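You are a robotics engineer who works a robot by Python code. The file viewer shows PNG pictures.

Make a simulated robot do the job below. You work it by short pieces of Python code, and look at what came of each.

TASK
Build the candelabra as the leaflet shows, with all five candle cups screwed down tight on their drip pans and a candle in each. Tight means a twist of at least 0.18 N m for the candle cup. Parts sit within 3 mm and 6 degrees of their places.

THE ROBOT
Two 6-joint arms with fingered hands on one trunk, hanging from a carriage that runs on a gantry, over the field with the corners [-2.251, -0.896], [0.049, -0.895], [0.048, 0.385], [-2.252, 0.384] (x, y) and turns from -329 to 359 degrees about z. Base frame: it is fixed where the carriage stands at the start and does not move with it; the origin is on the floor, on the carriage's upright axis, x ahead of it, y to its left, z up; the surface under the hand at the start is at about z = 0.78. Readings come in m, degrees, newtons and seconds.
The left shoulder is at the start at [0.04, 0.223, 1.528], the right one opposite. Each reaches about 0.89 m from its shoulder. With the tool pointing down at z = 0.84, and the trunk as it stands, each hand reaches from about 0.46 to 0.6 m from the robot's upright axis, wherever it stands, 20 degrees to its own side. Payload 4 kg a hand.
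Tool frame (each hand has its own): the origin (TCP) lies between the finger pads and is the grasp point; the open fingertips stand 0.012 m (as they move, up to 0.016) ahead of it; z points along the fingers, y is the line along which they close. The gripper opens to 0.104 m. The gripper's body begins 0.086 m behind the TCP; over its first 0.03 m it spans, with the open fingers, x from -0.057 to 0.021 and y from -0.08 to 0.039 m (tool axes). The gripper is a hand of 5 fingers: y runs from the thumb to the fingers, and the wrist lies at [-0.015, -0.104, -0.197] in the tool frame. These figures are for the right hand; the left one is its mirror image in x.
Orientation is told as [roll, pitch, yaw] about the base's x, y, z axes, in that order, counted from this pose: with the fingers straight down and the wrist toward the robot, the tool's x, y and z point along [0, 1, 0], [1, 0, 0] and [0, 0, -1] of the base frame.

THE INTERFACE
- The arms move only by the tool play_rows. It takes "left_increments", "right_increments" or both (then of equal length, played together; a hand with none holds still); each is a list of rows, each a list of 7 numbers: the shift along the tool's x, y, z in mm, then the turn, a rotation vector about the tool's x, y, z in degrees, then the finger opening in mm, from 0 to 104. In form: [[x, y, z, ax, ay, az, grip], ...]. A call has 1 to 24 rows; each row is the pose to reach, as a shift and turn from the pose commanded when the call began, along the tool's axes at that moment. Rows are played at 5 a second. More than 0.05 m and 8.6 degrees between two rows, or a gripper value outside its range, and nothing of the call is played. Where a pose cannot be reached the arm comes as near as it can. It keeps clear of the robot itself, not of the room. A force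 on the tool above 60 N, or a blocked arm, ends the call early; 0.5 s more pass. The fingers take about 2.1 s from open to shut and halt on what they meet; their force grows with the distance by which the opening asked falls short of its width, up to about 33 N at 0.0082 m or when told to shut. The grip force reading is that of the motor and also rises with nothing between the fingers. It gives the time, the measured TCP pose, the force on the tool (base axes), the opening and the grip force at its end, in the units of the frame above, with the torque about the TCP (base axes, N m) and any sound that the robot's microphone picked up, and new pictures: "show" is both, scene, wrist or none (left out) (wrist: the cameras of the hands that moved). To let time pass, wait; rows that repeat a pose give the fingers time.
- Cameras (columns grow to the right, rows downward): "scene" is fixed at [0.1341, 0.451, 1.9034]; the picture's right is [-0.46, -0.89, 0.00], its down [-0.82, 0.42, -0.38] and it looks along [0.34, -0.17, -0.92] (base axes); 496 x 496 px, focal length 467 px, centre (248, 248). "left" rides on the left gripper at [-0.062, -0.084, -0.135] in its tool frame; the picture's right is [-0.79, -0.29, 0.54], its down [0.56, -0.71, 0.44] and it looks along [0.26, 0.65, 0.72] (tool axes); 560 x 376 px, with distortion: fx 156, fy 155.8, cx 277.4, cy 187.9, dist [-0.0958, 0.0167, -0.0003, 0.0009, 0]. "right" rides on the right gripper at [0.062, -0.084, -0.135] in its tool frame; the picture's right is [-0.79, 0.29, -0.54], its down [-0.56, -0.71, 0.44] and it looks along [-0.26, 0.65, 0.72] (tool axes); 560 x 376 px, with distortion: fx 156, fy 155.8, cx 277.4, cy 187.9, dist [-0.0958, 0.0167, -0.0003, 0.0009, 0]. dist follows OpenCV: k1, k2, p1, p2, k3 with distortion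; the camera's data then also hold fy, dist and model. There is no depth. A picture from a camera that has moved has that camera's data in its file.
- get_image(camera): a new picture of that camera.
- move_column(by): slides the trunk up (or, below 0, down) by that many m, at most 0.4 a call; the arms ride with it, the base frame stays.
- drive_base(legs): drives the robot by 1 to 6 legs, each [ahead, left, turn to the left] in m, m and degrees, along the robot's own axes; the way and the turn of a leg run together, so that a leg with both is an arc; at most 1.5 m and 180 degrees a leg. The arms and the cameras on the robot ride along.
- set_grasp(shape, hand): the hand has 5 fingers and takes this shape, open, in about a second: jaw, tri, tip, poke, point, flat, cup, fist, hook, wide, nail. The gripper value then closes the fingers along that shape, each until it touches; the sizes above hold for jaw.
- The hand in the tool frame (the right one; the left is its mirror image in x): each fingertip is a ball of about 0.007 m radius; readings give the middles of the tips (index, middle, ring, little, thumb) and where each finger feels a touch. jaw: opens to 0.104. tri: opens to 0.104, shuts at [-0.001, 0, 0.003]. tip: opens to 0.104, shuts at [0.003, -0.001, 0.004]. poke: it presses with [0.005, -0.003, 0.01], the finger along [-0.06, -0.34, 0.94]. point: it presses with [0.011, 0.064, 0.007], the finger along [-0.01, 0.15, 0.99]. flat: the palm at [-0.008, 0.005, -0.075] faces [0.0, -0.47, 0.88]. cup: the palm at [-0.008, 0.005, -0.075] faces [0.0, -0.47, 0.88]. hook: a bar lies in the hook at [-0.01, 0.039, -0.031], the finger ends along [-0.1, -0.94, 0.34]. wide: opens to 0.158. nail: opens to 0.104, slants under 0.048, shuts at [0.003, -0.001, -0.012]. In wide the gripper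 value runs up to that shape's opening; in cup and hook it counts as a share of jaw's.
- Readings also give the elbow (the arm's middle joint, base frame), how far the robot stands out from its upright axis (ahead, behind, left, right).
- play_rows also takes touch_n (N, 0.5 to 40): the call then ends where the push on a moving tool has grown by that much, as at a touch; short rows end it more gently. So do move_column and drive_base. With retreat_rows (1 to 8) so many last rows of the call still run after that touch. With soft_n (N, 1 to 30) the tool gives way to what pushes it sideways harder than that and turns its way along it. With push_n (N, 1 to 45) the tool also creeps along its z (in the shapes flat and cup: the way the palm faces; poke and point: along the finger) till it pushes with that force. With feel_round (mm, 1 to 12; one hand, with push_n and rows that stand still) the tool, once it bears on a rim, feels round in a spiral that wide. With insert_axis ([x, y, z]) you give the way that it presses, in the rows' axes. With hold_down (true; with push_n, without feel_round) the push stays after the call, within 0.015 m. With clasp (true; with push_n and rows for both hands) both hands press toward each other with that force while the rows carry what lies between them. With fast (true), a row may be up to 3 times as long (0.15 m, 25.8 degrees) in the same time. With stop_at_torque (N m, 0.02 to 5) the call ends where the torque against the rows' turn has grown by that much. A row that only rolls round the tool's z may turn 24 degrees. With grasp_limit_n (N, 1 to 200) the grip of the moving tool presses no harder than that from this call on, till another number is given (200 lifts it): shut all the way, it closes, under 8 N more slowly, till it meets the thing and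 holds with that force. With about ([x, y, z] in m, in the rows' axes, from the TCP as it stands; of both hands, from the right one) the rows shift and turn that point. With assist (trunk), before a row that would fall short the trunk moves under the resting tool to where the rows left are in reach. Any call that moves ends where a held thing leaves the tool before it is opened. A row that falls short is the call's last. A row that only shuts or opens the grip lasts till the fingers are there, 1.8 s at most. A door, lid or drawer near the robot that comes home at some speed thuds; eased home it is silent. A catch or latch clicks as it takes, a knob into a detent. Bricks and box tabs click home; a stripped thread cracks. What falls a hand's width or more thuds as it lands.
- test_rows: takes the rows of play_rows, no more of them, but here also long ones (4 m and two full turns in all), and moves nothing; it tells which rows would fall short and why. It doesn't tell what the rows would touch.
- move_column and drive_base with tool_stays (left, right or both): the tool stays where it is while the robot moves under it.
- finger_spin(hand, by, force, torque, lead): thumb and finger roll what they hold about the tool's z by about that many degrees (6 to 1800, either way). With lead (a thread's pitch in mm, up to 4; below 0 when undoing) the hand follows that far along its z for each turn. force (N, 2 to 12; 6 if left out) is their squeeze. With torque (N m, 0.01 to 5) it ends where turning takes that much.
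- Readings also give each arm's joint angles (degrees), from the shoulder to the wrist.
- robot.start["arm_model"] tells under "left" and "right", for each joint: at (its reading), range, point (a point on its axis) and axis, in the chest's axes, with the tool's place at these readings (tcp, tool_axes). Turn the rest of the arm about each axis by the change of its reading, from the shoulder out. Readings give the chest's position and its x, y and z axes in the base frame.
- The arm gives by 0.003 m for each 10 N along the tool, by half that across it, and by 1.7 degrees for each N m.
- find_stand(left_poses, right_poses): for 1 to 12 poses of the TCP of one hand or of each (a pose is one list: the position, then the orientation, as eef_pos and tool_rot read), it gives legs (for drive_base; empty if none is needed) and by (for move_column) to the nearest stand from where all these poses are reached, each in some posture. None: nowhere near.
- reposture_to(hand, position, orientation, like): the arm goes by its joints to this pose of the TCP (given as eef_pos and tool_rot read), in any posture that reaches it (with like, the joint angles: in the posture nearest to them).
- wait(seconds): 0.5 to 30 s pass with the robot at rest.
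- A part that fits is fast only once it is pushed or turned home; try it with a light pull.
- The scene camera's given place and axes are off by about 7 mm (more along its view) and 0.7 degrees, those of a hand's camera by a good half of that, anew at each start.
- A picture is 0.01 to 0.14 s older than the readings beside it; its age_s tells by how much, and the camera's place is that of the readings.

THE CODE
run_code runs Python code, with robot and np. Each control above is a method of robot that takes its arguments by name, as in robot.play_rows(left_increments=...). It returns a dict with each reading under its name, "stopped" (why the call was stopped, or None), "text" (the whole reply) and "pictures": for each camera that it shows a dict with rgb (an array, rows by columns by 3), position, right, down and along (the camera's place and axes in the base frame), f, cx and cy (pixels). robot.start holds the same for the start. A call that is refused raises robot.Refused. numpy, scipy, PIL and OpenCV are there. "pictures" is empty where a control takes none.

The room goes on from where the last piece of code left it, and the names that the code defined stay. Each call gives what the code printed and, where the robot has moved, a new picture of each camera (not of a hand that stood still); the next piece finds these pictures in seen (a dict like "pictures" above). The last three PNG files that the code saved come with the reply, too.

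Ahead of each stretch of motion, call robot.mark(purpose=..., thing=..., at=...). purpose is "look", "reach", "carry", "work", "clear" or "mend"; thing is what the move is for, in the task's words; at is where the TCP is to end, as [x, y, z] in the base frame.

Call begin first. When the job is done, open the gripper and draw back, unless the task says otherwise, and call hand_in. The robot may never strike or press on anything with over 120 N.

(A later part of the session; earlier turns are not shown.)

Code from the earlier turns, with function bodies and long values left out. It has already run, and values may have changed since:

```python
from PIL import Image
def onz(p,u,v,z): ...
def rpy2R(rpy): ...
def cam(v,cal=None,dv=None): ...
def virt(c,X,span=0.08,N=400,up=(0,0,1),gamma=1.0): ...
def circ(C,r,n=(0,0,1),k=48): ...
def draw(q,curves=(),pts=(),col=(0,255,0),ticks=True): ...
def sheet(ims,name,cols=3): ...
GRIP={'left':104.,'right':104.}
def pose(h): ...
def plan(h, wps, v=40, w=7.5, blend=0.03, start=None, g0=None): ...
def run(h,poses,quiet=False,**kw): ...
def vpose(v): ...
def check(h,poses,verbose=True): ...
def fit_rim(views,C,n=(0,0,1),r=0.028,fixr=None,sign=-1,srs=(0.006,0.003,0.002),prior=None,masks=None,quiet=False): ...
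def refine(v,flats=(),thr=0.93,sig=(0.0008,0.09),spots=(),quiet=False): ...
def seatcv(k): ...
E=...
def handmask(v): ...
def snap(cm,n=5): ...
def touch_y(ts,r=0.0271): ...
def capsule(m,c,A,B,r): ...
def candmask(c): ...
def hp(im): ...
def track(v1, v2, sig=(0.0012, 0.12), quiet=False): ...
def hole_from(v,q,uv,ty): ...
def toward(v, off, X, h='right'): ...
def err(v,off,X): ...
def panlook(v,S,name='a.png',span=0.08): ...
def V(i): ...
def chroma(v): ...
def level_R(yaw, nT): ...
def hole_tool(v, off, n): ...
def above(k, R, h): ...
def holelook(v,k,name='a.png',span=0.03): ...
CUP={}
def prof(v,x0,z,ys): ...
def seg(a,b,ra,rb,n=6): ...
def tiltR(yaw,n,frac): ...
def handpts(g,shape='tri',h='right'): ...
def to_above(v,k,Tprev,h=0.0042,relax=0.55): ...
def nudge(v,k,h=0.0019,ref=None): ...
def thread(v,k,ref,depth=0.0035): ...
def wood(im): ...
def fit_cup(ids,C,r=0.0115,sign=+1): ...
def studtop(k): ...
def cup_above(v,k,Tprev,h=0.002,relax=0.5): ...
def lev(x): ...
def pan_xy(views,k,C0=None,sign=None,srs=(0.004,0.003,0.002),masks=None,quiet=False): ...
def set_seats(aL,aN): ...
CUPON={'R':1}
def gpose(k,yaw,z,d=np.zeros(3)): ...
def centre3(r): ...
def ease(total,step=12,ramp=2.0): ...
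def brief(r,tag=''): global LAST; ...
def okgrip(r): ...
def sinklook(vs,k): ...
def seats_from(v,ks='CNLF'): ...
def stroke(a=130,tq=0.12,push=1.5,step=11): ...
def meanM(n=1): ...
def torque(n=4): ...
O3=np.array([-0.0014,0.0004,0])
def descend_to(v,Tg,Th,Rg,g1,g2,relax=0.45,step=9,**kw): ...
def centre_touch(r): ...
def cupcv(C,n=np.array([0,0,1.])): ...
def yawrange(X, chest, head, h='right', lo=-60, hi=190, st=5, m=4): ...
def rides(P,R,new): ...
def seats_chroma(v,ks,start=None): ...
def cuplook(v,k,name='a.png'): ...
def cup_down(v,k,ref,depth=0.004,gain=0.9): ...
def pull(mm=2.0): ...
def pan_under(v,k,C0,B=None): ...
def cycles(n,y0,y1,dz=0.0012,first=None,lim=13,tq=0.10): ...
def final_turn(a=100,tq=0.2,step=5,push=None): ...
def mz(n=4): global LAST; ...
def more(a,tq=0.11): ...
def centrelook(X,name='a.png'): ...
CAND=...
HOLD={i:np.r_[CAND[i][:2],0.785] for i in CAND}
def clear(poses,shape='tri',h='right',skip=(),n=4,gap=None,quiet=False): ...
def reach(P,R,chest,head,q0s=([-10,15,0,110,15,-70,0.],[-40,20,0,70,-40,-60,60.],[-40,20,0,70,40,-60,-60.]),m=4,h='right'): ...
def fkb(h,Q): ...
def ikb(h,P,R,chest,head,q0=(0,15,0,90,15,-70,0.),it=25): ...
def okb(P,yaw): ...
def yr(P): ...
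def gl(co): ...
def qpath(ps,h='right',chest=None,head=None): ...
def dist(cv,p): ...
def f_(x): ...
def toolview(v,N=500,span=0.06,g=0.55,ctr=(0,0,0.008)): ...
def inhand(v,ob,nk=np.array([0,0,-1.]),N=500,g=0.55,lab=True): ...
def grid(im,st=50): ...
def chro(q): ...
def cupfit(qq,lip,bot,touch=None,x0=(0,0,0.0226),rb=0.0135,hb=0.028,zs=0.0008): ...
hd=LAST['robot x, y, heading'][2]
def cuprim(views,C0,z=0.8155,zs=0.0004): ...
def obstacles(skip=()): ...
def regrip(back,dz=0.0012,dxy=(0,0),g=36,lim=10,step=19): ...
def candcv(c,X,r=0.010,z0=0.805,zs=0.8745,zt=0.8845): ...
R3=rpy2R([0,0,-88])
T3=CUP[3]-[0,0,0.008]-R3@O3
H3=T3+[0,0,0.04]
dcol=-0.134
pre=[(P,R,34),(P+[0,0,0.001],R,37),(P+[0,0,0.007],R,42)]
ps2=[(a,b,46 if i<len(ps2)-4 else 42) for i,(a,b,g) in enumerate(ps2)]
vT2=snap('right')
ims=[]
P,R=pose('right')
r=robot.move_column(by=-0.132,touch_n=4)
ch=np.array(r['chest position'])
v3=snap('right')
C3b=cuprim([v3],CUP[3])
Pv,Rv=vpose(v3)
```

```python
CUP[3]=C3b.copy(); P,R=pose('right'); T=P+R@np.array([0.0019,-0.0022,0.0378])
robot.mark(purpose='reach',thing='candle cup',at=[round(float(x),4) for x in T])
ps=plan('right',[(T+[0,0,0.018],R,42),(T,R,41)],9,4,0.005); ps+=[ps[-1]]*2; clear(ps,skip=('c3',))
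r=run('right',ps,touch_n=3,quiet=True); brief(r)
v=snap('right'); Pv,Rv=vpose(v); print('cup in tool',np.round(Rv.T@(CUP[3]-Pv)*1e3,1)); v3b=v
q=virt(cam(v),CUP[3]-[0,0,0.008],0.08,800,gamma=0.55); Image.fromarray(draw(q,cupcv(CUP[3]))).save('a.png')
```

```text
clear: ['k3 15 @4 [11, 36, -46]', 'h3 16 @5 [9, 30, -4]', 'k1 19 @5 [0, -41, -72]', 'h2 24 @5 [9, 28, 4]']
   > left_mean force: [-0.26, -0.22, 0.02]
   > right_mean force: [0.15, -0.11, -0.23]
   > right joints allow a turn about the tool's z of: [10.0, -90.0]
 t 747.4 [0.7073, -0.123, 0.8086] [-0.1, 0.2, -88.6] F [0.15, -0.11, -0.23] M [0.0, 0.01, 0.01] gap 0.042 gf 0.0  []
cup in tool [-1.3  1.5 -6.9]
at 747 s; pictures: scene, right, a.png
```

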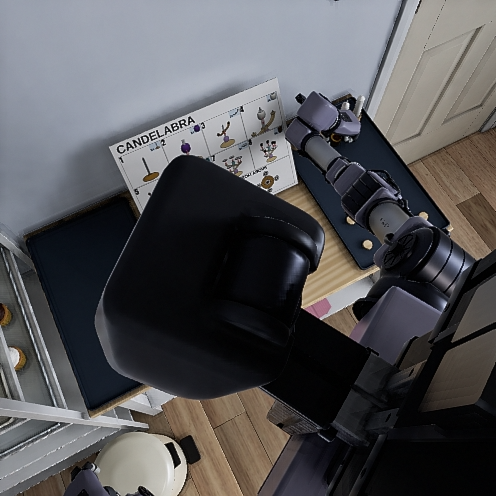

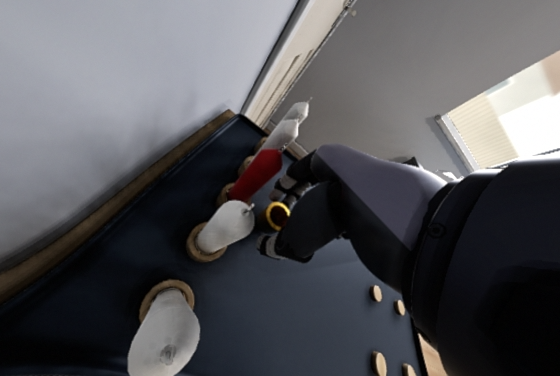

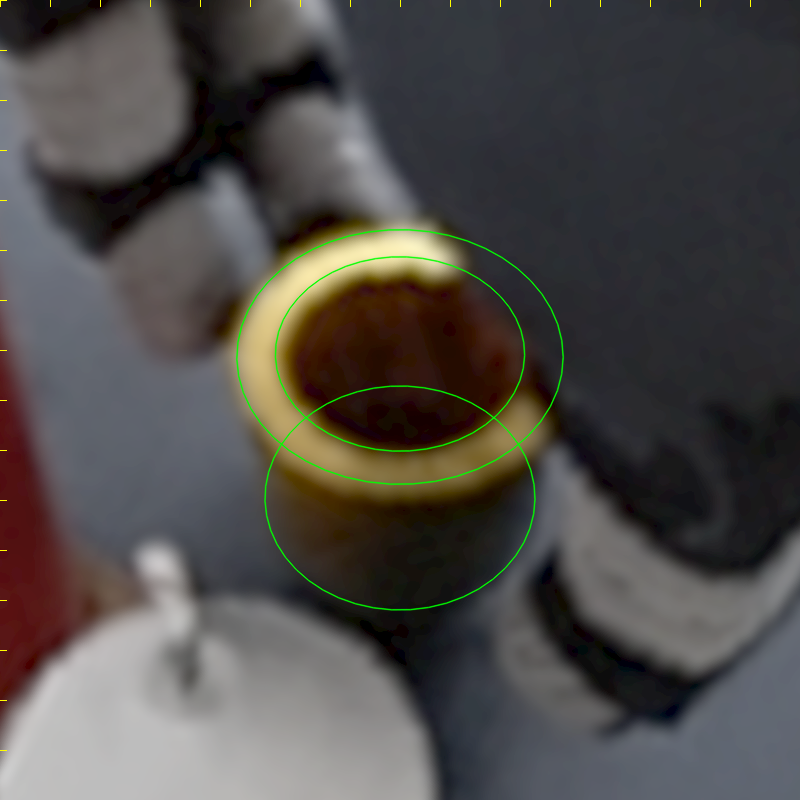

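```python
d=[0.3,0.3,0.8]
r=robot.play_rows(right_increments=[[*d,0,0,0,36],[*d,0,0,0,0],[*d,0,0,0,0],[*d,0,0,0,0]],grasp_limit_n=10,show='none'); GRIP['right']=0; brief(r); print(r.get('right_touch'), centre3(r))
oB=np.array([-0.0014,0.0004,0.0226]); RC_=rpy2R([0,0,130]); ThC=studtop('C')+[0,0,0.026]-RC_@oB
if okgrip(r):
    del CUP[3]; HELD=seg([-0.001,0,-0.002],[-0.001,0,0.010],0.016,0.016,3)
    robot.mark(purpose='carry',thing='candle cup',at=[round(float(x),4) for x in studtop('C')-RC_@oB])
    r=robot.move_column(by=0.13); brief(r); ch=np.array(r['chest position']); print(ch,r.get('right_touch'))
    vT3=snap('right')
    ps=plan('right',[(np.array([0.665,-0.06,0.965]),rpy2R([0,0,-58]),0),(np.array([0.625,0.04,0.995]),rpy2R([0,0,-14]),0),(np.array([0.595,0.145,1.022]),rpy2R([0,0,30]),0),(np.array([0.55,0.225,1.032]),rpy2R([0,0,78]),0),(ThC+[0.008,-0.002,0.005],rpy2R([0,0,120]),0),(ThC,RC_,0)],40,8.2,0.025)
    ok_=check('right',ps); clear(ps,gap=22)
```

```text
t 749.6 [0.7087, -0.124, 0.8085] [-0.1, 0.2, -88.6] F [0.33, -0.15, 0.16] M [0.02, -0.01, 0.0] gap 0.0238 gf 7.1  []
[[0.0056, 0.0109, 0.0045], [-0.0086, 0.0112, 0.0043], None, None, [-0.0003, -0.0155, 0.0031]] (array([-0.0008427 , -0.00179338]), np.float64(0.020011514016939506))
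 t 751.7 [0.7078, -0.124, 0.937] [-0.1, 0.2, -88.6] F [-0.6, 0.6, -0.5] M [0.01, 0.02, 0.0] gap 0.024 gf 10.2  []
[0.0431 0.3453 1.4785] [[0.0057, 0.0118, 0.0022], [-0.0077, 0.0106, 0.0032], None, None, [-0.0002, -0.0154, 0.003]]
check n=29 margin 11 maxdq 13 min|q6| 46 q2 31..52 rack 0.55 err 0.0000 [  -2.   31.    0.  114.   71. -104.  -78.]
clear: ['stem 20 @28 [-1, 0, 10]', 'panC 31 @28 [-1, 0, 10]', 'wall 43 @0 [66, -94, -146]', 'leaflet 43 @0 [66, -94, -146]']
at 752 s; pictures: scene, right, left
```

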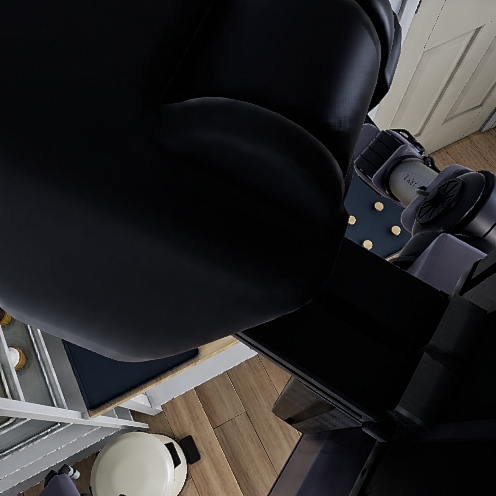

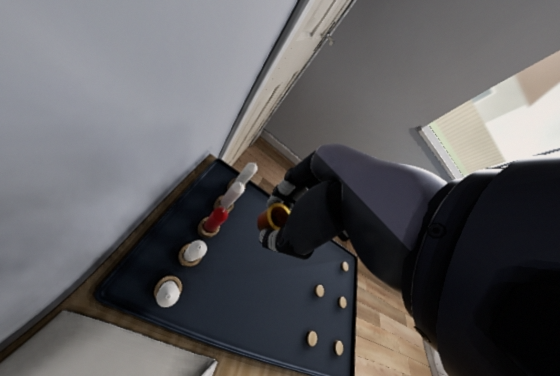

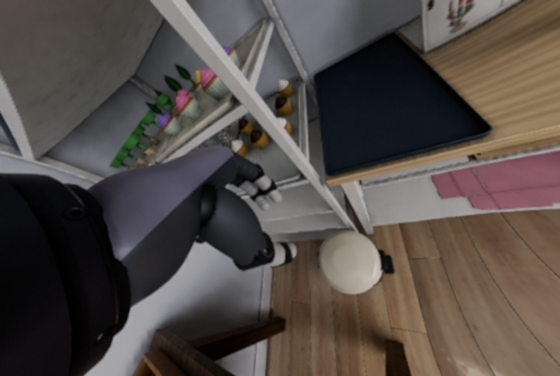

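```python
r=run('right',ps+[ps[-1]]*2,quiet=True); brief(r); print(r.get('right_touch'),centre3(r))
v=snap('right'); refine(v,flats=('st1','st2')); vC=v; Ca=pan_xy([v],'C',masks=[handmask(v)])
fit_rim([v],Ca,fixr=0.028,sign=None,srs=(0.004,0.003,0.002),masks=[handmask(v)],prior=lambda x:lev(x))
qC=toolview(v,700,0.06,0.6); qT=toolview(vT3,700,0.06,0.6)
q=virt(cam(v),E['C']+[0,0,0.0075],0.08,700,gamma=0.7); im=draw(q,[circ(Ca,0.028)],[np.r_[Ca[:2],E['C'][2]+0.0105]])
sheet([grid(qC[0]['rgb']),im,grid(chro(qC[0])),grid(qT[0]['rgb'])],'a.png',2)
```

```text
> left_mean force: [-0.02, -0.26, -0.15]
   > right_mean force: [-0.54, -0.53, -1.12]
   > right_touch: [[0.0056, 0.0116, 0.0048], [-0.0087, 0.0104, 0.0033], -, -, [0.0009, -0.0161, 0.0028]]
   > right joints allow a turn about the tool's z of: [130.0, -10.0]
 t 758.8 [0.4863, 0.2554, 1.0185] [0.1, 0.3, 130.1] F [-0.54, -0.53, -1.12] M [-0.01, 0.02, 0.01] gap 0.0233 gf 10.3  []
[[0.0056, 0.0116, 0.0048], [-0.0087, 0.0104, 0.0033], None, None, [0.0009, -0.0161, 0.0028]] (array([-0.00064421, -0.00115251]), np.float64(0.019754989472569234))
refined 11 [ 0.5  0.4 -1.3] [ 0.    0.01 -0.02] rms 0.12
C [0.488  0.2567 0.968 ] tilt 0.0 to az 117 r 0.0280 [25] med 0.42
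C [0.4879 0.257  0.9673] tilt 0.0 to az 96 r 0.0280 [25] med 0.52
at 759 s; pictures: scene, right, a.png
```

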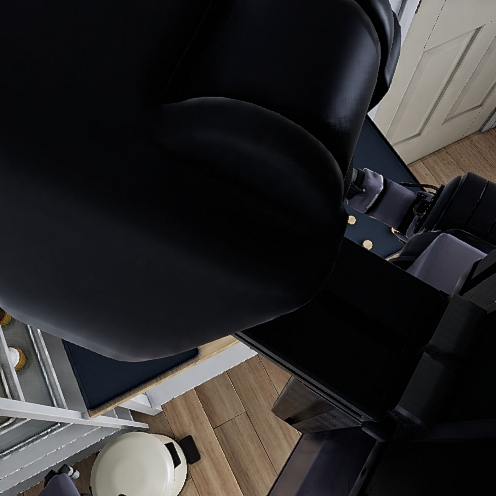

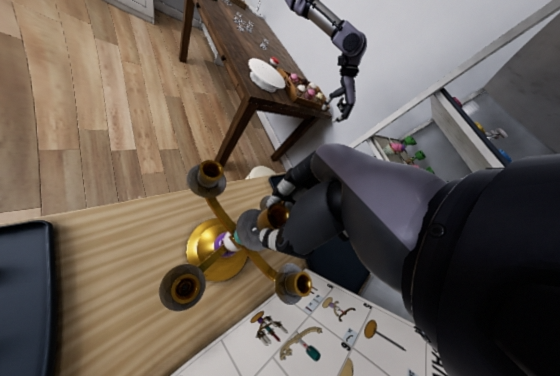

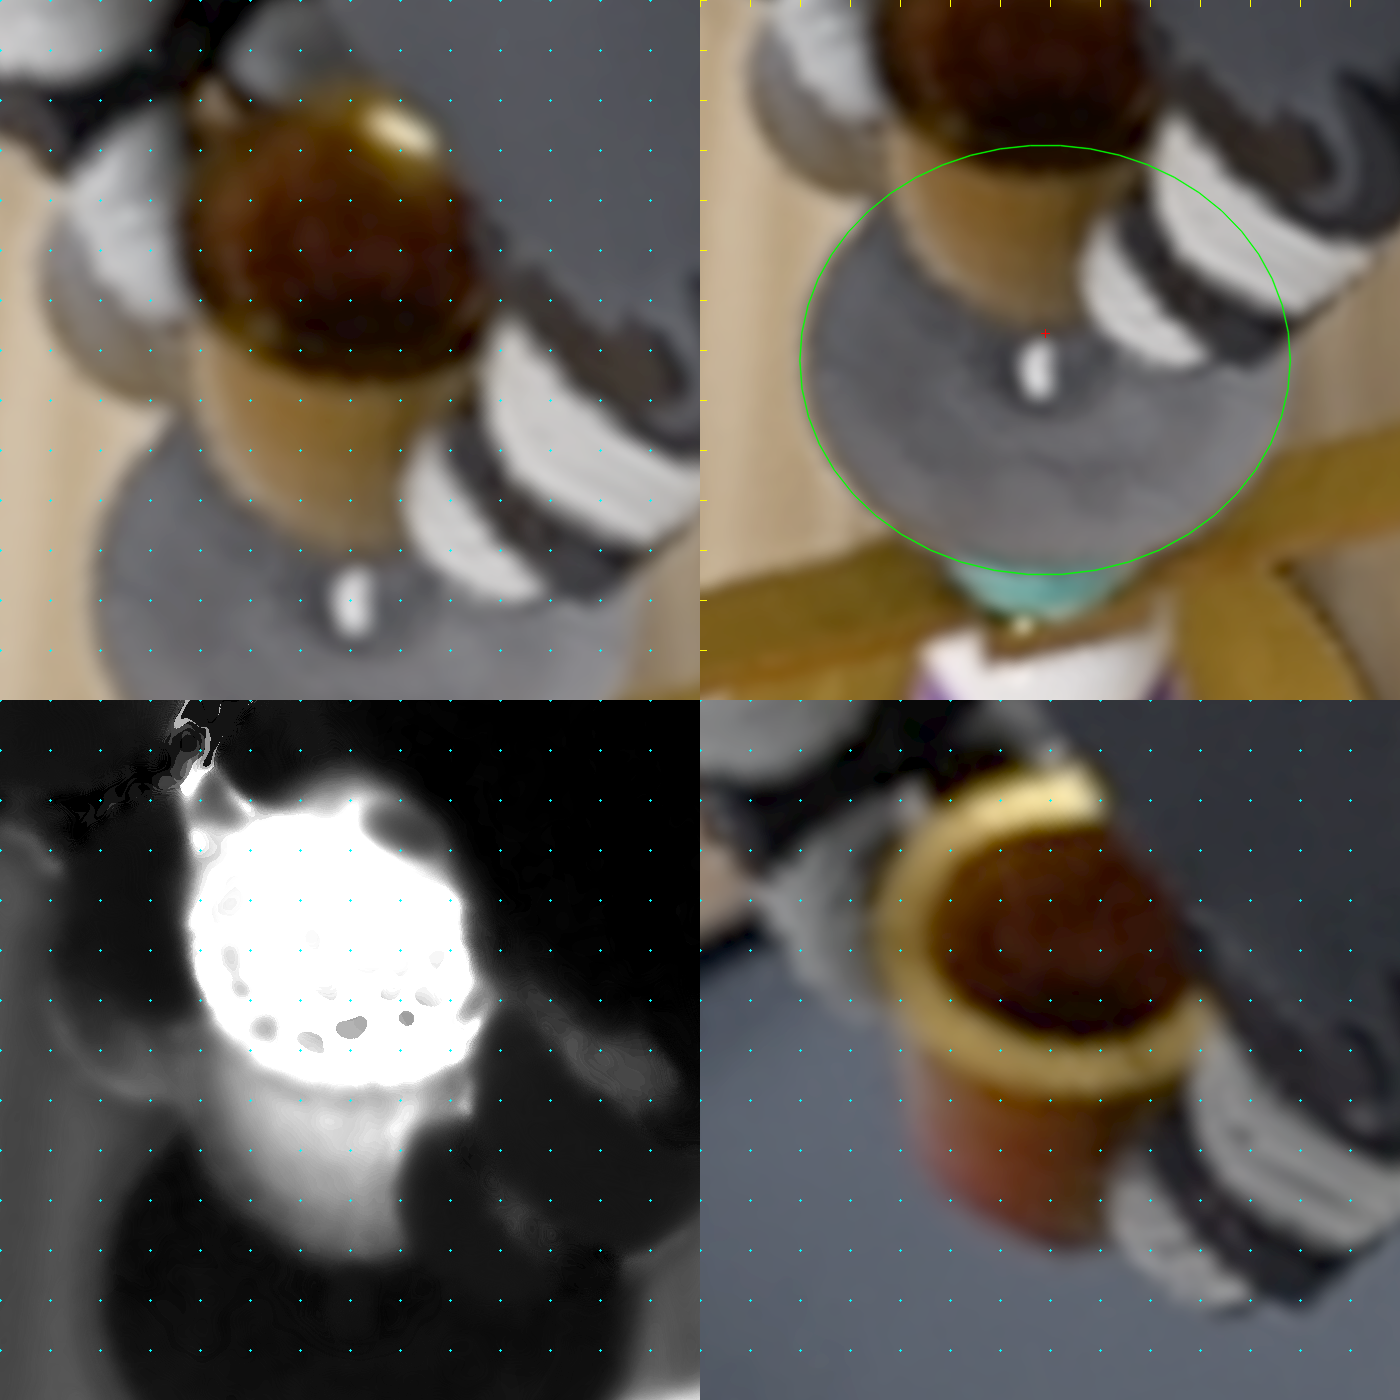

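```python
lipC=[(183,235),(195,165),(195,290),(235,343),(300,376),(360,383),(430,372),(360,80)]; botC=[(198,440),(235,495),(285,538),(350,558),(390,555)]
for rb,hb in ((0.0135,0.028),):
    cupfit(qC,lipC,botC,rb=rb,hb=hb); a_=cupfit(qC,lipC,botC,np.array([-0.0007,-0.0015]),rb=rb,hb=hb,zs=0.002)
print('stud by blob',onz(qC[0],352,602,E['C'][2]+0.0032))
```

```text
[-0.1 -0.4 22.1] tilt [ 3.9 -0.2] [-1.8 -0.1 -0.4  1.3  1.2 -0.2 -1.9  1.8  1.7 -1.2  0.1  1.2  1.  -0.7
  1.3 -0.1]
[ 0.4 -1.4 20.3] tilt [ 3.7 -0. ] [-1.8 -0.5 -0.2  1.4  1.3 -0.3 -2.2  0.7  1.8 -1.2 -0.1  0.8  0.5 -1.2
  1.3 -0.   0.   0.2]
stud by blob [0.48714339 0.25588175 0.9637    ]
at 759 s; pictures: none, as the robot has not moved
```

```python
oB=np.array([-0.0001,-0.0005,0.0215]); E['C'][:2]=[0.4879,0.2564]
robot.mark(purpose='carry',thing='candle cup',at=[round(float(x),4) for x in studtop('C')-RC_@oB])
w=cup_above(vC,'C',ThC,h=0.004)
```

```text
t 760.3 stopped None base [0.0438, 0.3466, 29.0] chest [0.0433, 0.3452, 1.4785]
  right [0.4875, 0.2569, 0.997] [0.1, 0.3, 130.0] F [-0.5, 0.1, -0.5] M [-0.01, 0.02, -0.01] gap 0.0233 gf 9.6 q [-2.2, 27.5, 0.0, 110.8, 66.7, -103.6, -80.9]
   > left_mean force: [-0.12, -0.05, 0.08]
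   > right_mean force: [-0.03, -0.2, -0.62]
   > right_touch: [[0.0056, 0.0123, 0.0041], [-0.0079, 0.0106, 0.0039], -, -, [0.0006, -0.0164, 0.003]]
   > right joints allow a turn about the tool's z of: [130.0, -10.0]
track 7433 11507 [-0.1 -0.1 -0.4] [-0.07  0.06  0.03] +- [0.14 0.18 0.11] cost/n 0.108
error mm [-0.1  -0.06  0.09]
at 760 s; pictures: scene, right, a.png
```

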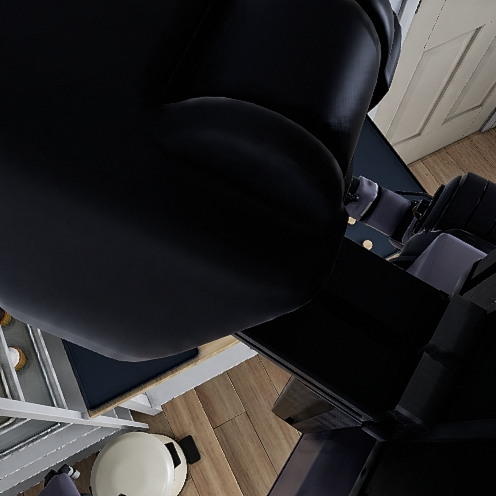

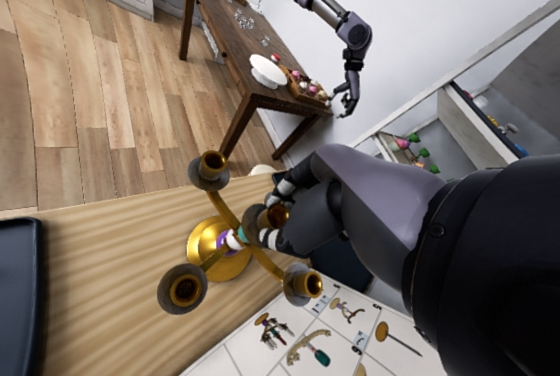

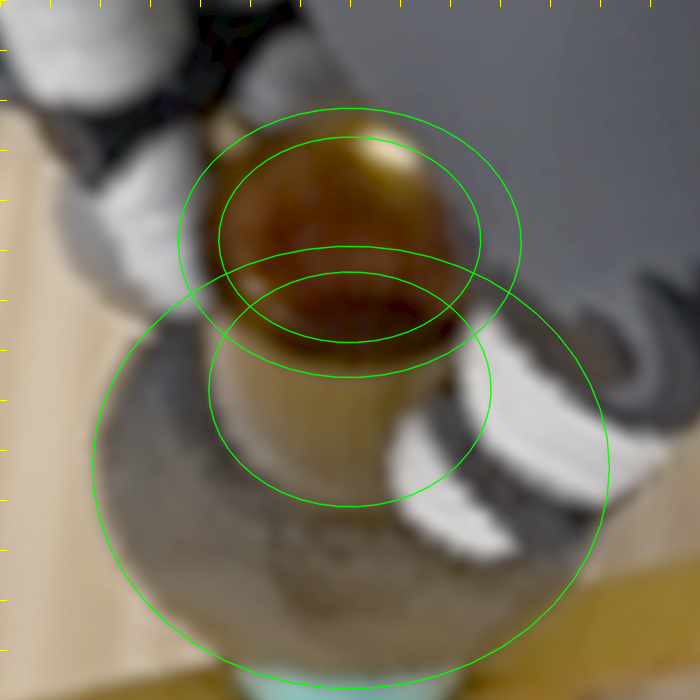

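```python
P,R=pose('right')
ps=[(P+[0.0002,0,z],R,0) for z in [-0.0012,-0.0024]+list(np.arange(-0.0032,-0.0086,-0.0006))]; ps+=[ps[-1]]*2
r=run('right',ps,touch_n=2.6,quiet=True); brief(r)
w3=snap('right'); track(w,w3); err(w3,oB,studtop('C'))
sheet([grid(toolview(x_,700,0.075,0.6,ctr=c_)[0]['rgb']) for x_,c_ in ((V(167),(-0.0028,-0.002,0.016)),(w3,(-0.0001,-0.0005,0.016)))],'a.png',2)
```

```text
> right_touch: [[0.0061, 0.012, 0.0033], [-0.0075, 0.0111, 0.0027], -, -, [0.0017, -0.0159, 0.0037]]
   > right joints allow a turn about the tool's z of: [130.0, -10.0]
   > stopped in row 11 (right hand): the force on the tool changed by as much as was asked; the commanded pose now lies on the row's line, as far along as the tool got
 t 763.1 [0.487, 0.2564, 0.9918] [0.2, 0.3, 130.0] F [-0.4, -0.4, -0.2] M [0.05, 0.01, -0.01] gap 0.0229 gf 10.0 stopped in row 11 (right hand): the force on the tool changed by as much as was asked; the []
track 8004 13287 [-0.1  0.4 -1.3] [0.02 0.04 0.07] +- [0.13 0.16 0.1 ] cost/n 0.077
error mm [-0.58 -0.03 -1.98]
at 763 s; pictures: scene, right, a.png
```

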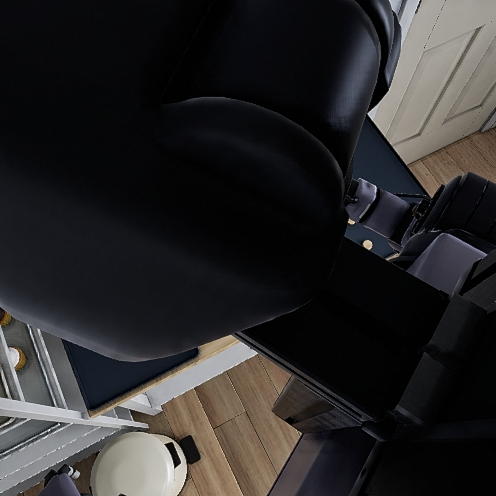

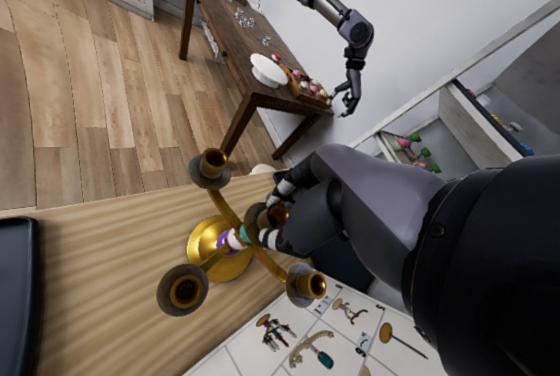

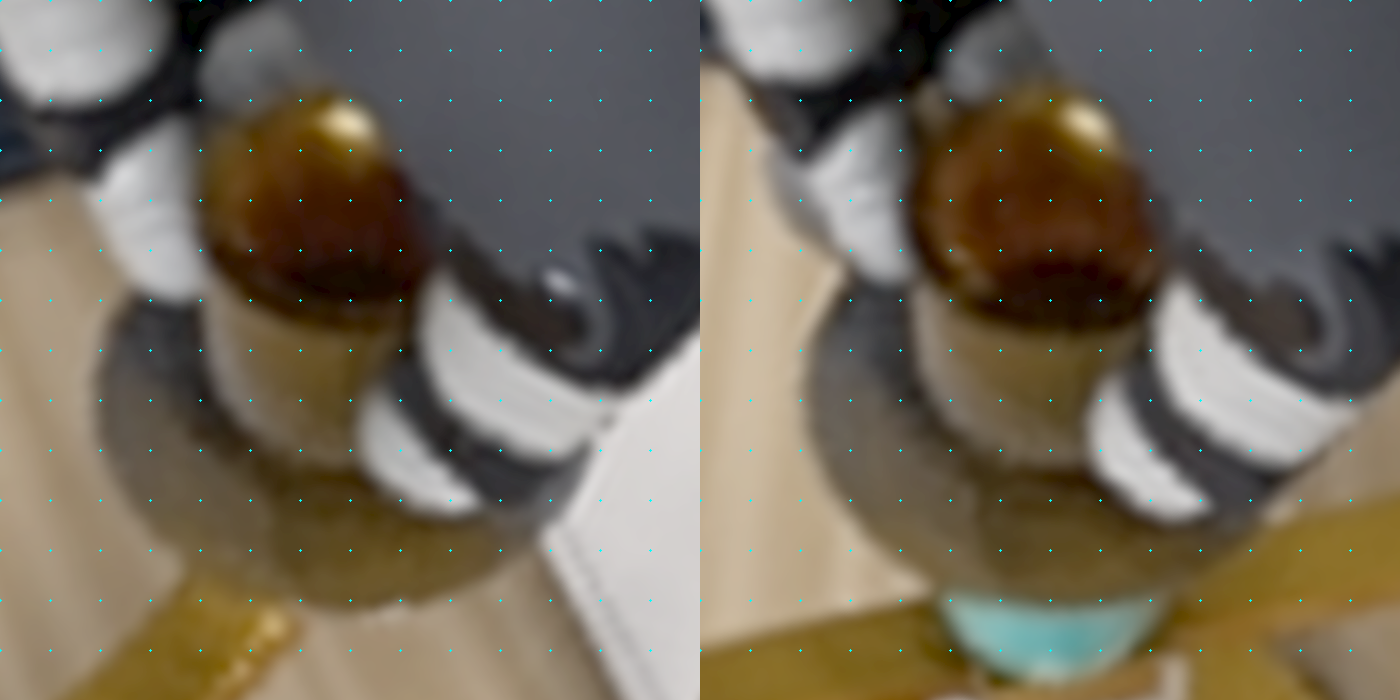

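```python
AB=[-0.0003,-0.0008,0]
print(yawrange([0.488,0.2564,0.991],ch,hd,st=2))
robot.mark(purpose='work',thing='candle cup',at=[0.488,0.2564,0.990])
r=stroke(124,tq=0.12,push=2,step=10)
w3=snap('right'); refine(w3); err(w3,oB,studtop('C'))
r=pull(6)
w4=snap('right'); refine(w4); err(w4,oB,studtop('C'))
X=E['C']+[0,0,0.02]
sheet([draw(virt(cam(x),X,0.08,600,gamma=0.55),[circ(E['C']+[0,0,0.0075],0.028)]+cupcv(E['C']+[0,0,0.0393])) for x in (w3,w4)],'a.png',2)
```

```text
(-3, 139)
turn   t 766.8 [0.4902, 0.2577, 0.9907] [0.2, -0.1, 6.1] F [1.43, 0.69, 0.78] M [0.01, -0.03, 0.02] gap 0.0239 gf 9.9  []
      [[0.0057, 0.0121, 0.0029], [-0.0084, 0.0119, 0.0036], None, None, [-0.0001, -0.0159, 0.0015]]
refined 18 [-0.7 -0.9 -1. ] [-0.01  0.03 -0.04] rms 0.10
error mm [ 1.13  0.29 -2.82]
pull   t 768.0 [0.4874, 0.2573, 0.9932] [0.2, 0.0, 6.1] F [1.47, -0.12, -7.98] M [0.02, -0.02, 0.02] gap 0.023 gf 10.2  []
refined 18 [ 1.  -0.4 -1.1] [-0.03  0.02 -0.04] rms 0.09
error mm [ 0.03  0.42 -0.43]
at 768 s; pictures: scene, right, a.png
```

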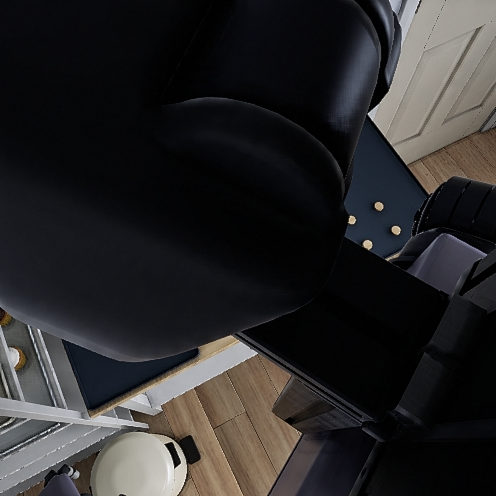

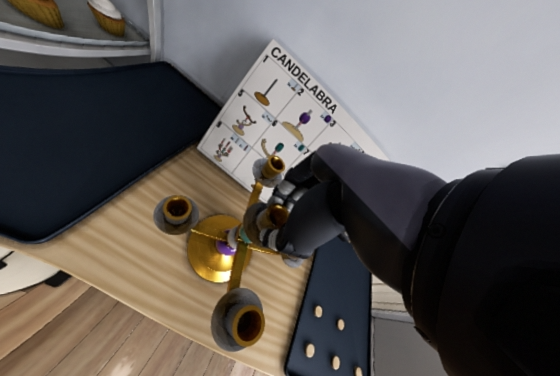

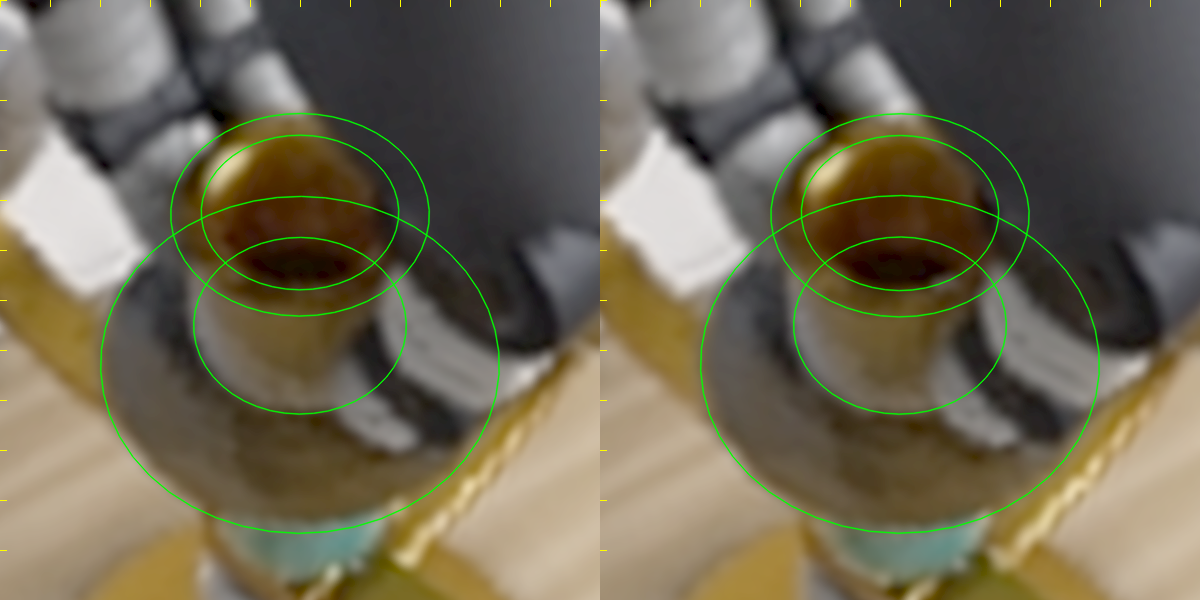

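```python
AB=[-0.0012,0.0006,0]; HELD=[]; CUPON['C']=1
Pv,Rv=vpose(w4); dxy=(E['C']-(Pv+Rv@np.array(AB)))[:2]+np.array([0.0008,0.0]); print(dxy)
clear([(gpose('C',y,0.99)[0],rpy2R([0,0,y]),36) for y in range(0,140,10)],skip=('cupC',))
print(cycles(3,134,3,dz=0.0012,first=(dxy[0],dxy[1],-0.0030),lim=13,tq=0.10))
v,q=centrelook(E['C']+[0,0,0.0385])
```

```text
[-0.00045678  0.00061707]
clear: ['panC 11 @2 [-10, 25, 4]', 'stem 15 @0 [-10, 25, 4]', 'cupN 48 @2 [0, -35, -17]', 'cupF 52 @0 [9, 25, 4]']
regrip t 773.8 [0.4887, 0.2566, 0.993] [-0.2, 0.0, 134.1] F [-0.1, -0.23, 0.16] M [-0.01, -0.01, -0.01] gap 0.0224 gf 9.1  []
      [[0.0054, 0.0145, 0.0035], [-0.0072, 0.0142, 0.0026], None, None, [-0.0007, -0.0145, 0.0027]]
turn   t 777.1 [0.4888, 0.2581, 0.9917] [-0.1, -0.2, 3.2] F [0.68, -3.06, 0.44] M [-0.04, -0.03, 0.02] gap 0.0219 gf 13.0  []
      [[0.0053, 0.0143, 0.0037], [-0.0064, 0.0129, 0.0038], None, None, [-0.0001, -0.0135, 0.0027]]
regrip t 781.9 [0.4882, 0.2552, 0.9913] [0.0, 0.0, 134.0] F [-0.31, 0.33, 0.04] M [0.02, 0.0, -0.01] gap 0.0247 gf 9.3  []
      [[0.0057, 0.0138, 0.0042], [-0.0075, 0.0117, 0.003], None, None, [0.0006, -0.0139, 0.0016]]
turn   t 785.2 [0.4895, 0.2559, 0.9916] [0.0, -0.2, 2.8] F [-1.45, -4.78, 1.48] M [0.01, 0.01, 0.0] gap 0.0225 gf 13.1  []
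      [[0.0054, 0.0125, 0.0043], [-0.0084, 0.0123, 0.0032], None, None, [0.0008, -0.0148, 0.0032]]
regrip t 790.4 [0.4895, 0.2556, 0.9919] [0.1, 0.2, 133.9] F [-0.08, -0.52, -0.05] M [0.01, 0.03, 0.0] gap 0.0235 gf 10.0  []
      [[0.005, 0.0137, 0.0038], [-0.0072, 0.0126, 0.0045], None, None, [-0.0007, -0.0148, 0.0026]]
turn   t 793.7 [0.4882, 0.256, 0.991] [0.2, -0.4, 3.1] F [-0.16, -5.1, 0.94] M [-0.03, 0.03, 0.02] gap 0.0236 gf 12.5  []
      [[0.0056, 0.0126, 0.0031], [-0.0073, 0.0135, 0.0036], None, None, [-0.001, -0.0152, 0.0031]]
(392.9, 'side force')
refined 18 [ 0.3  0.4 -1. ] [-0.09  0.03  0.04] rms 0.09
[0.48852802 0.25635604 0.99001781] drawn cup in tool [ 0.1 -0.6 -9. ]
at 794 s; pictures: scene, right, a.png
```

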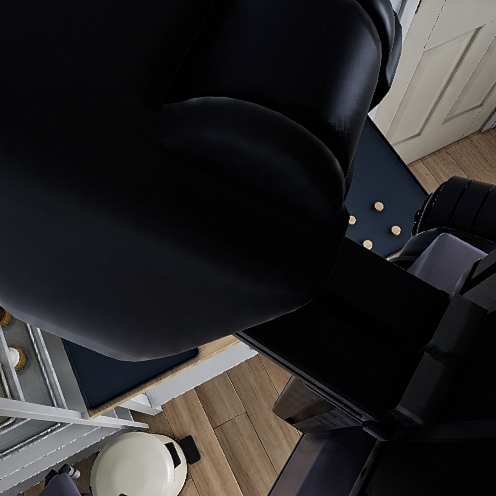

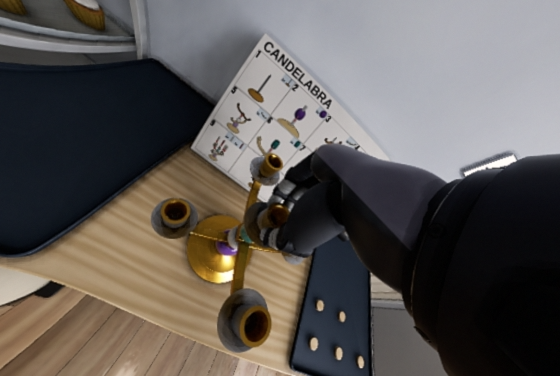

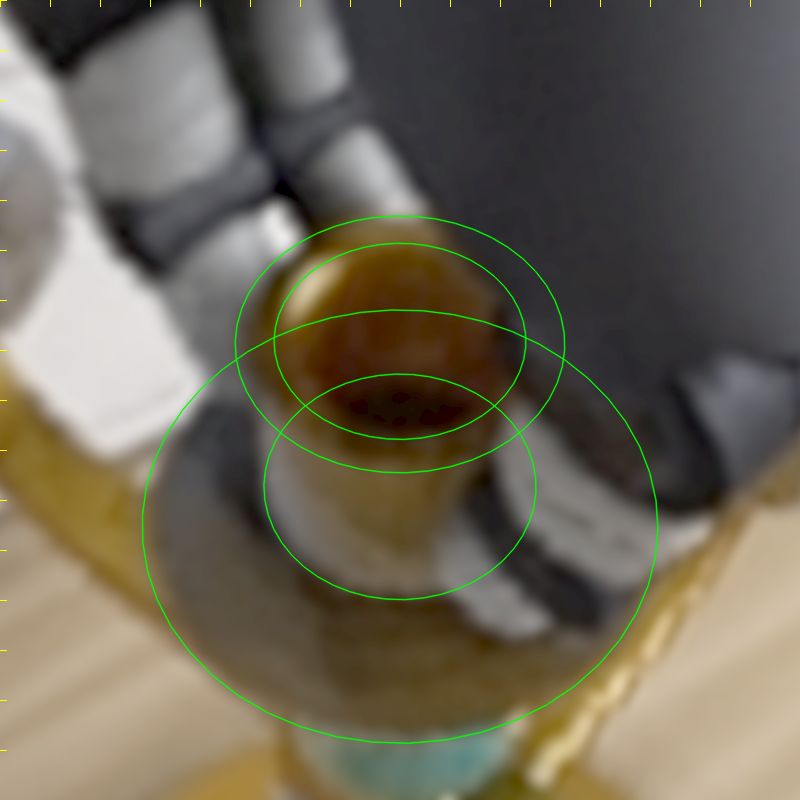

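```python
print(cycles(5,134,3,dz=0.0009,first=(0.0003,-0.0017,0.0008),lim=13,tq=0.10))
v,q=centrelook(E['C']+[0,0,0.0368])
```

```text
regrip t 799.3 [0.4882, 0.2552, 0.9902] [0.0, 0.2, 134.0] F [-0.26, 0.65, 0.05] M [0.01, -0.03, 0.0] gap 0.0252 gf 9.2  []
      [[0.0053, 0.0138, 0.0025], [-0.007, 0.0124, 0.003], None, None, [0.0, -0.0144, 0.0025]]
turn   t 802.6 [0.4887, 0.2565, 0.9876] [0.1, -0.3, 2.7] F [-0.79, -3.22, 2.43] M [-0.02, 0.06, 0.01] gap 0.0238 gf 12.9  []
      [[0.0054, 0.0147, 0.0032], [-0.0078, 0.0119, 0.0039], None, None, [0.0011, -0.0139, 0.0018]]
regrip t 807.5 [0.487, 0.2571, 0.9879] [0.1, 0.1, 134.3] F [-0.1, 0.41, -0.16] M [-0.03, 0.01, -0.05] gap 0.024 gf 9.4  []
      [[0.0053, 0.013, 0.0034], [-0.0082, 0.0123, 0.0033], None, None, [0.0, -0.0147, 0.0022]]
turn   t 811.0 [0.4894, 0.2568, 0.9887] [0.2, -0.5, 3.1] F [1.08, -1.29, 2.69] M [-0.01, 0.0, 0.02] gap 0.0225 gf 12.8  []
      [[0.0052, 0.0117, 0.003], [-0.0092, 0.0119, 0.0031], None, None, [-0.0024, -0.016, 0.0026]]
regrip t 815.7 [0.4871, 0.2557, 0.988] [0.1, 0.1, 134.2] F [0.33, -0.2, 0.27] M [0.03, 0.01, 0.01] gap 0.0224 gf 9.4  []
      [[0.0044, 0.0138, 0.0049], [-0.007, 0.0129, 0.0038], None, None, [0.0002, -0.0135, 0.0032]]
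turn   t 819.1 [0.4879, 0.2572, 0.9863] [0.0, -0.3, 3.1] F [-0.08, -3.75, 2.44] M [-0.04, 0.03, 0.02] gap 0.0211 gf 12.8  []
      [[0.0032, 0.0139, 0.0037], [-0.0063, 0.0137, 0.0036], None, None, [0.0001, -0.0139, 0.0028]]
regrip t 824.3 [0.4882, 0.2572, 0.9868] [0.1, 0.2, 133.8] F [0.09, 0.3, -0.08] M [0.04, 0.0, 0.01] gap 0.0231 gf 9.2  []
      [[0.0058, 0.0128, 0.0044], [-0.0076, 0.0122, 0.0043], None, None, [0.0005, -0.0153, 0.003]]
turn   t 827.7 [0.4891, 0.2564, 0.9856] [-0.4, -0.4, 3.2] F [2.17, -4.78, 1.93] M [0.01, -0.02, 0.0] gap 0.022 gf 12.6  []
      [[0.006, 0.0132, 0.0039], [-0.0084, 0.0116, 0.0039], None, None, [0.0015, -0.0151, 0.003]]
(523.9000000000001, 'side force')
refined 18 [-0.4 -0.2 -0.5] [ 0.    0.02 -0.01] rms 0.08
[0.48874377 0.25615478 0.98510617] drawn cup in tool [  0.2  -0.7 -12.2]
at 828 s; pictures: scene, right, a.png
```

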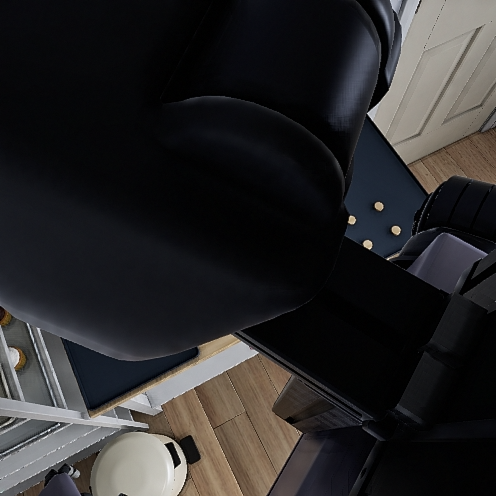

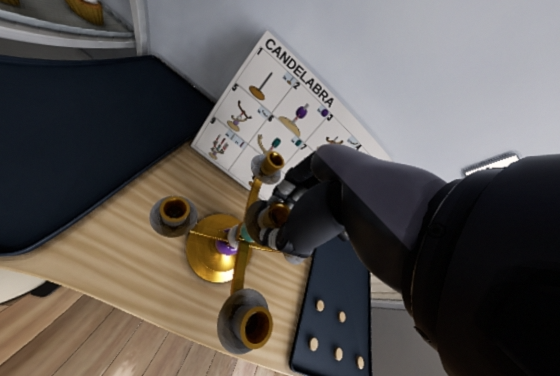

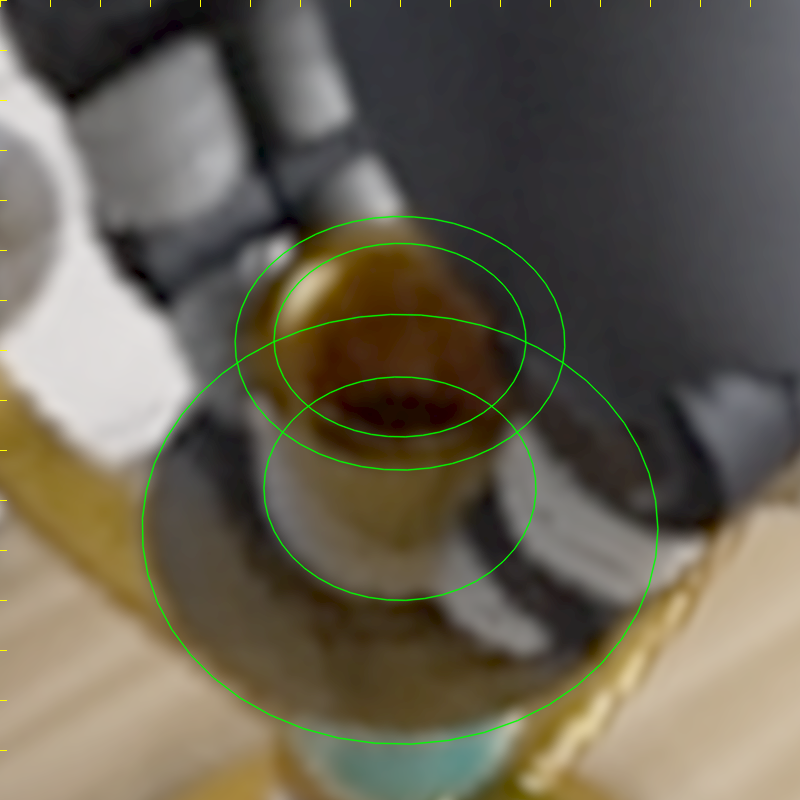

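```python
AB=[-0.0005,-0.0003,0]
r=regrip(133,dz=0.0025,dxy=(0.0002,-0.0016),lim=20)
if okgrip(r):
    r=stroke(131,tq=0.10,step=9)
v,q=centrelook(E['C']+[0,0,0.0368])
```

```text
regrip t 833.3 [0.4879, 0.2558, 0.9859] [0.2, 0.3, 136.1] F [0.19, -0.27, 0.25] M [-0.01, 0.02, 0.0] gap 0.022 gf 19.8  []
      [[0.0044, 0.0126, 0.003], [-0.0093, 0.0121, 0.0035], None, None, [-0.0017, -0.0148, 0.0017]]
turn   t 837.0 [0.488, 0.2575, 0.9865] [0.1, -0.1, 26.9] F [0.0, -0.3, 0.4] M [-0.03, 0.0, 0.03] gap 0.0208 gf 20.4 stopped in row 15 (right hand): the torque grew by the amount asked; the commanded pose is []
      [[0.0046, 0.012, 0.0028], [-0.0088, 0.0133, 0.0038], None, None, [-0.0006, -0.0145, 0.0011]]
refined 12 [ 0.6 -0.2 -1. ] [-0.02  0.04 -0.02] rms 0.07
[0.48859846 0.25729245 0.98546357] drawn cup in tool [ -0.5  -1.  -11.8]
at 837 s; pictures: scene, right, a.png
```

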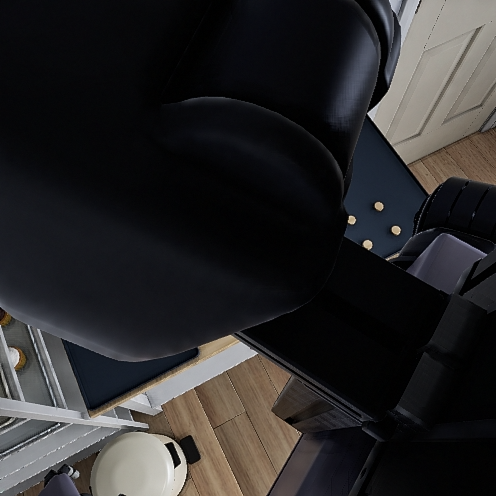

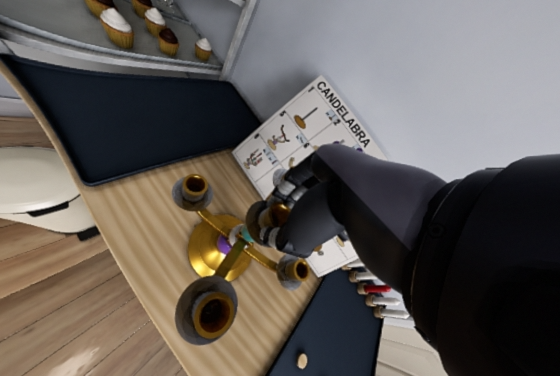

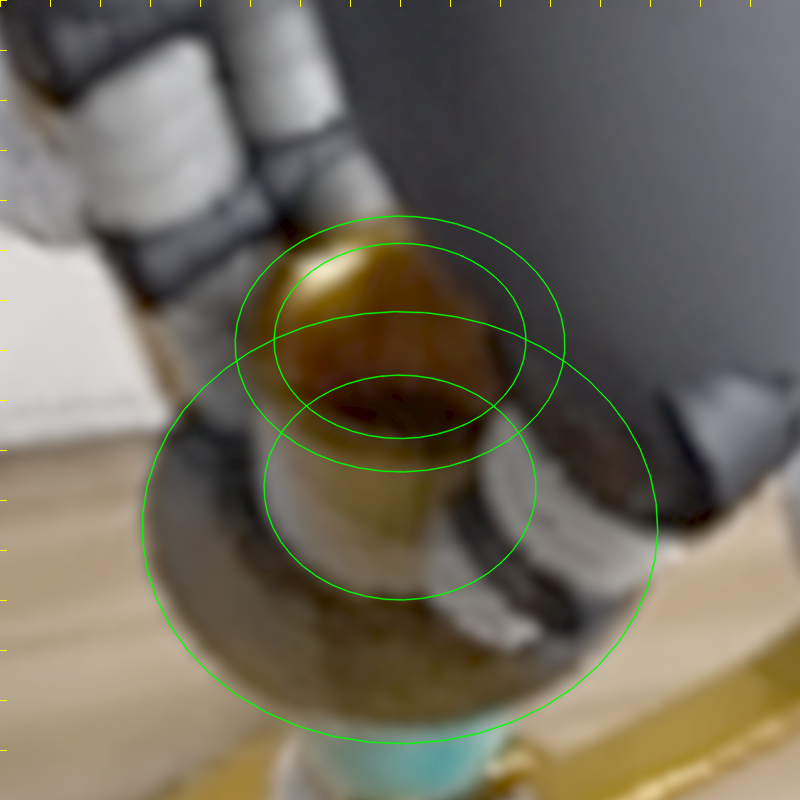

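```python
r=final_turn(28,tq=0.25,step=2.5); t_=mz(2)
v,q=centrelook(E['C']+[0,0,0.0368])
```

```text
final  t 839.8 [0.4881, 0.2577, 0.9866] [0.4, -0.2, -1.1] F [3.3, -1.3, 0.4] M [-0.01, -0.03, 0.18] gap 0.0208 gf 20.0  []
      [[0.0047, 0.0134, 0.0041], [-0.0072, 0.0138, 0.003], None, None, [-0.001, -0.0143, 0.0014]]
   > right_touch: [[0.0047, 0.0134, 0.0041], [-0.0072, 0.0138, 0.003], -, -, [-0.001, -0.0143, 0.0014]]
   > right joints allow a turn about the tool's z of: [0.0, -140.0]
twist about the cup 0.168 [0.18, 0.16] F [ 2.3 -1.   0.1]
refined 19 [-0.1 -0.4 -1.1] [ 0.08  0.05 -0.05] rms 0.09
[0.48806616 0.25727812 0.98542593] drawn cup in tool [ -0.8  -0.1 -11.9]
at 841 s; pictures: scene, right, a.png
```

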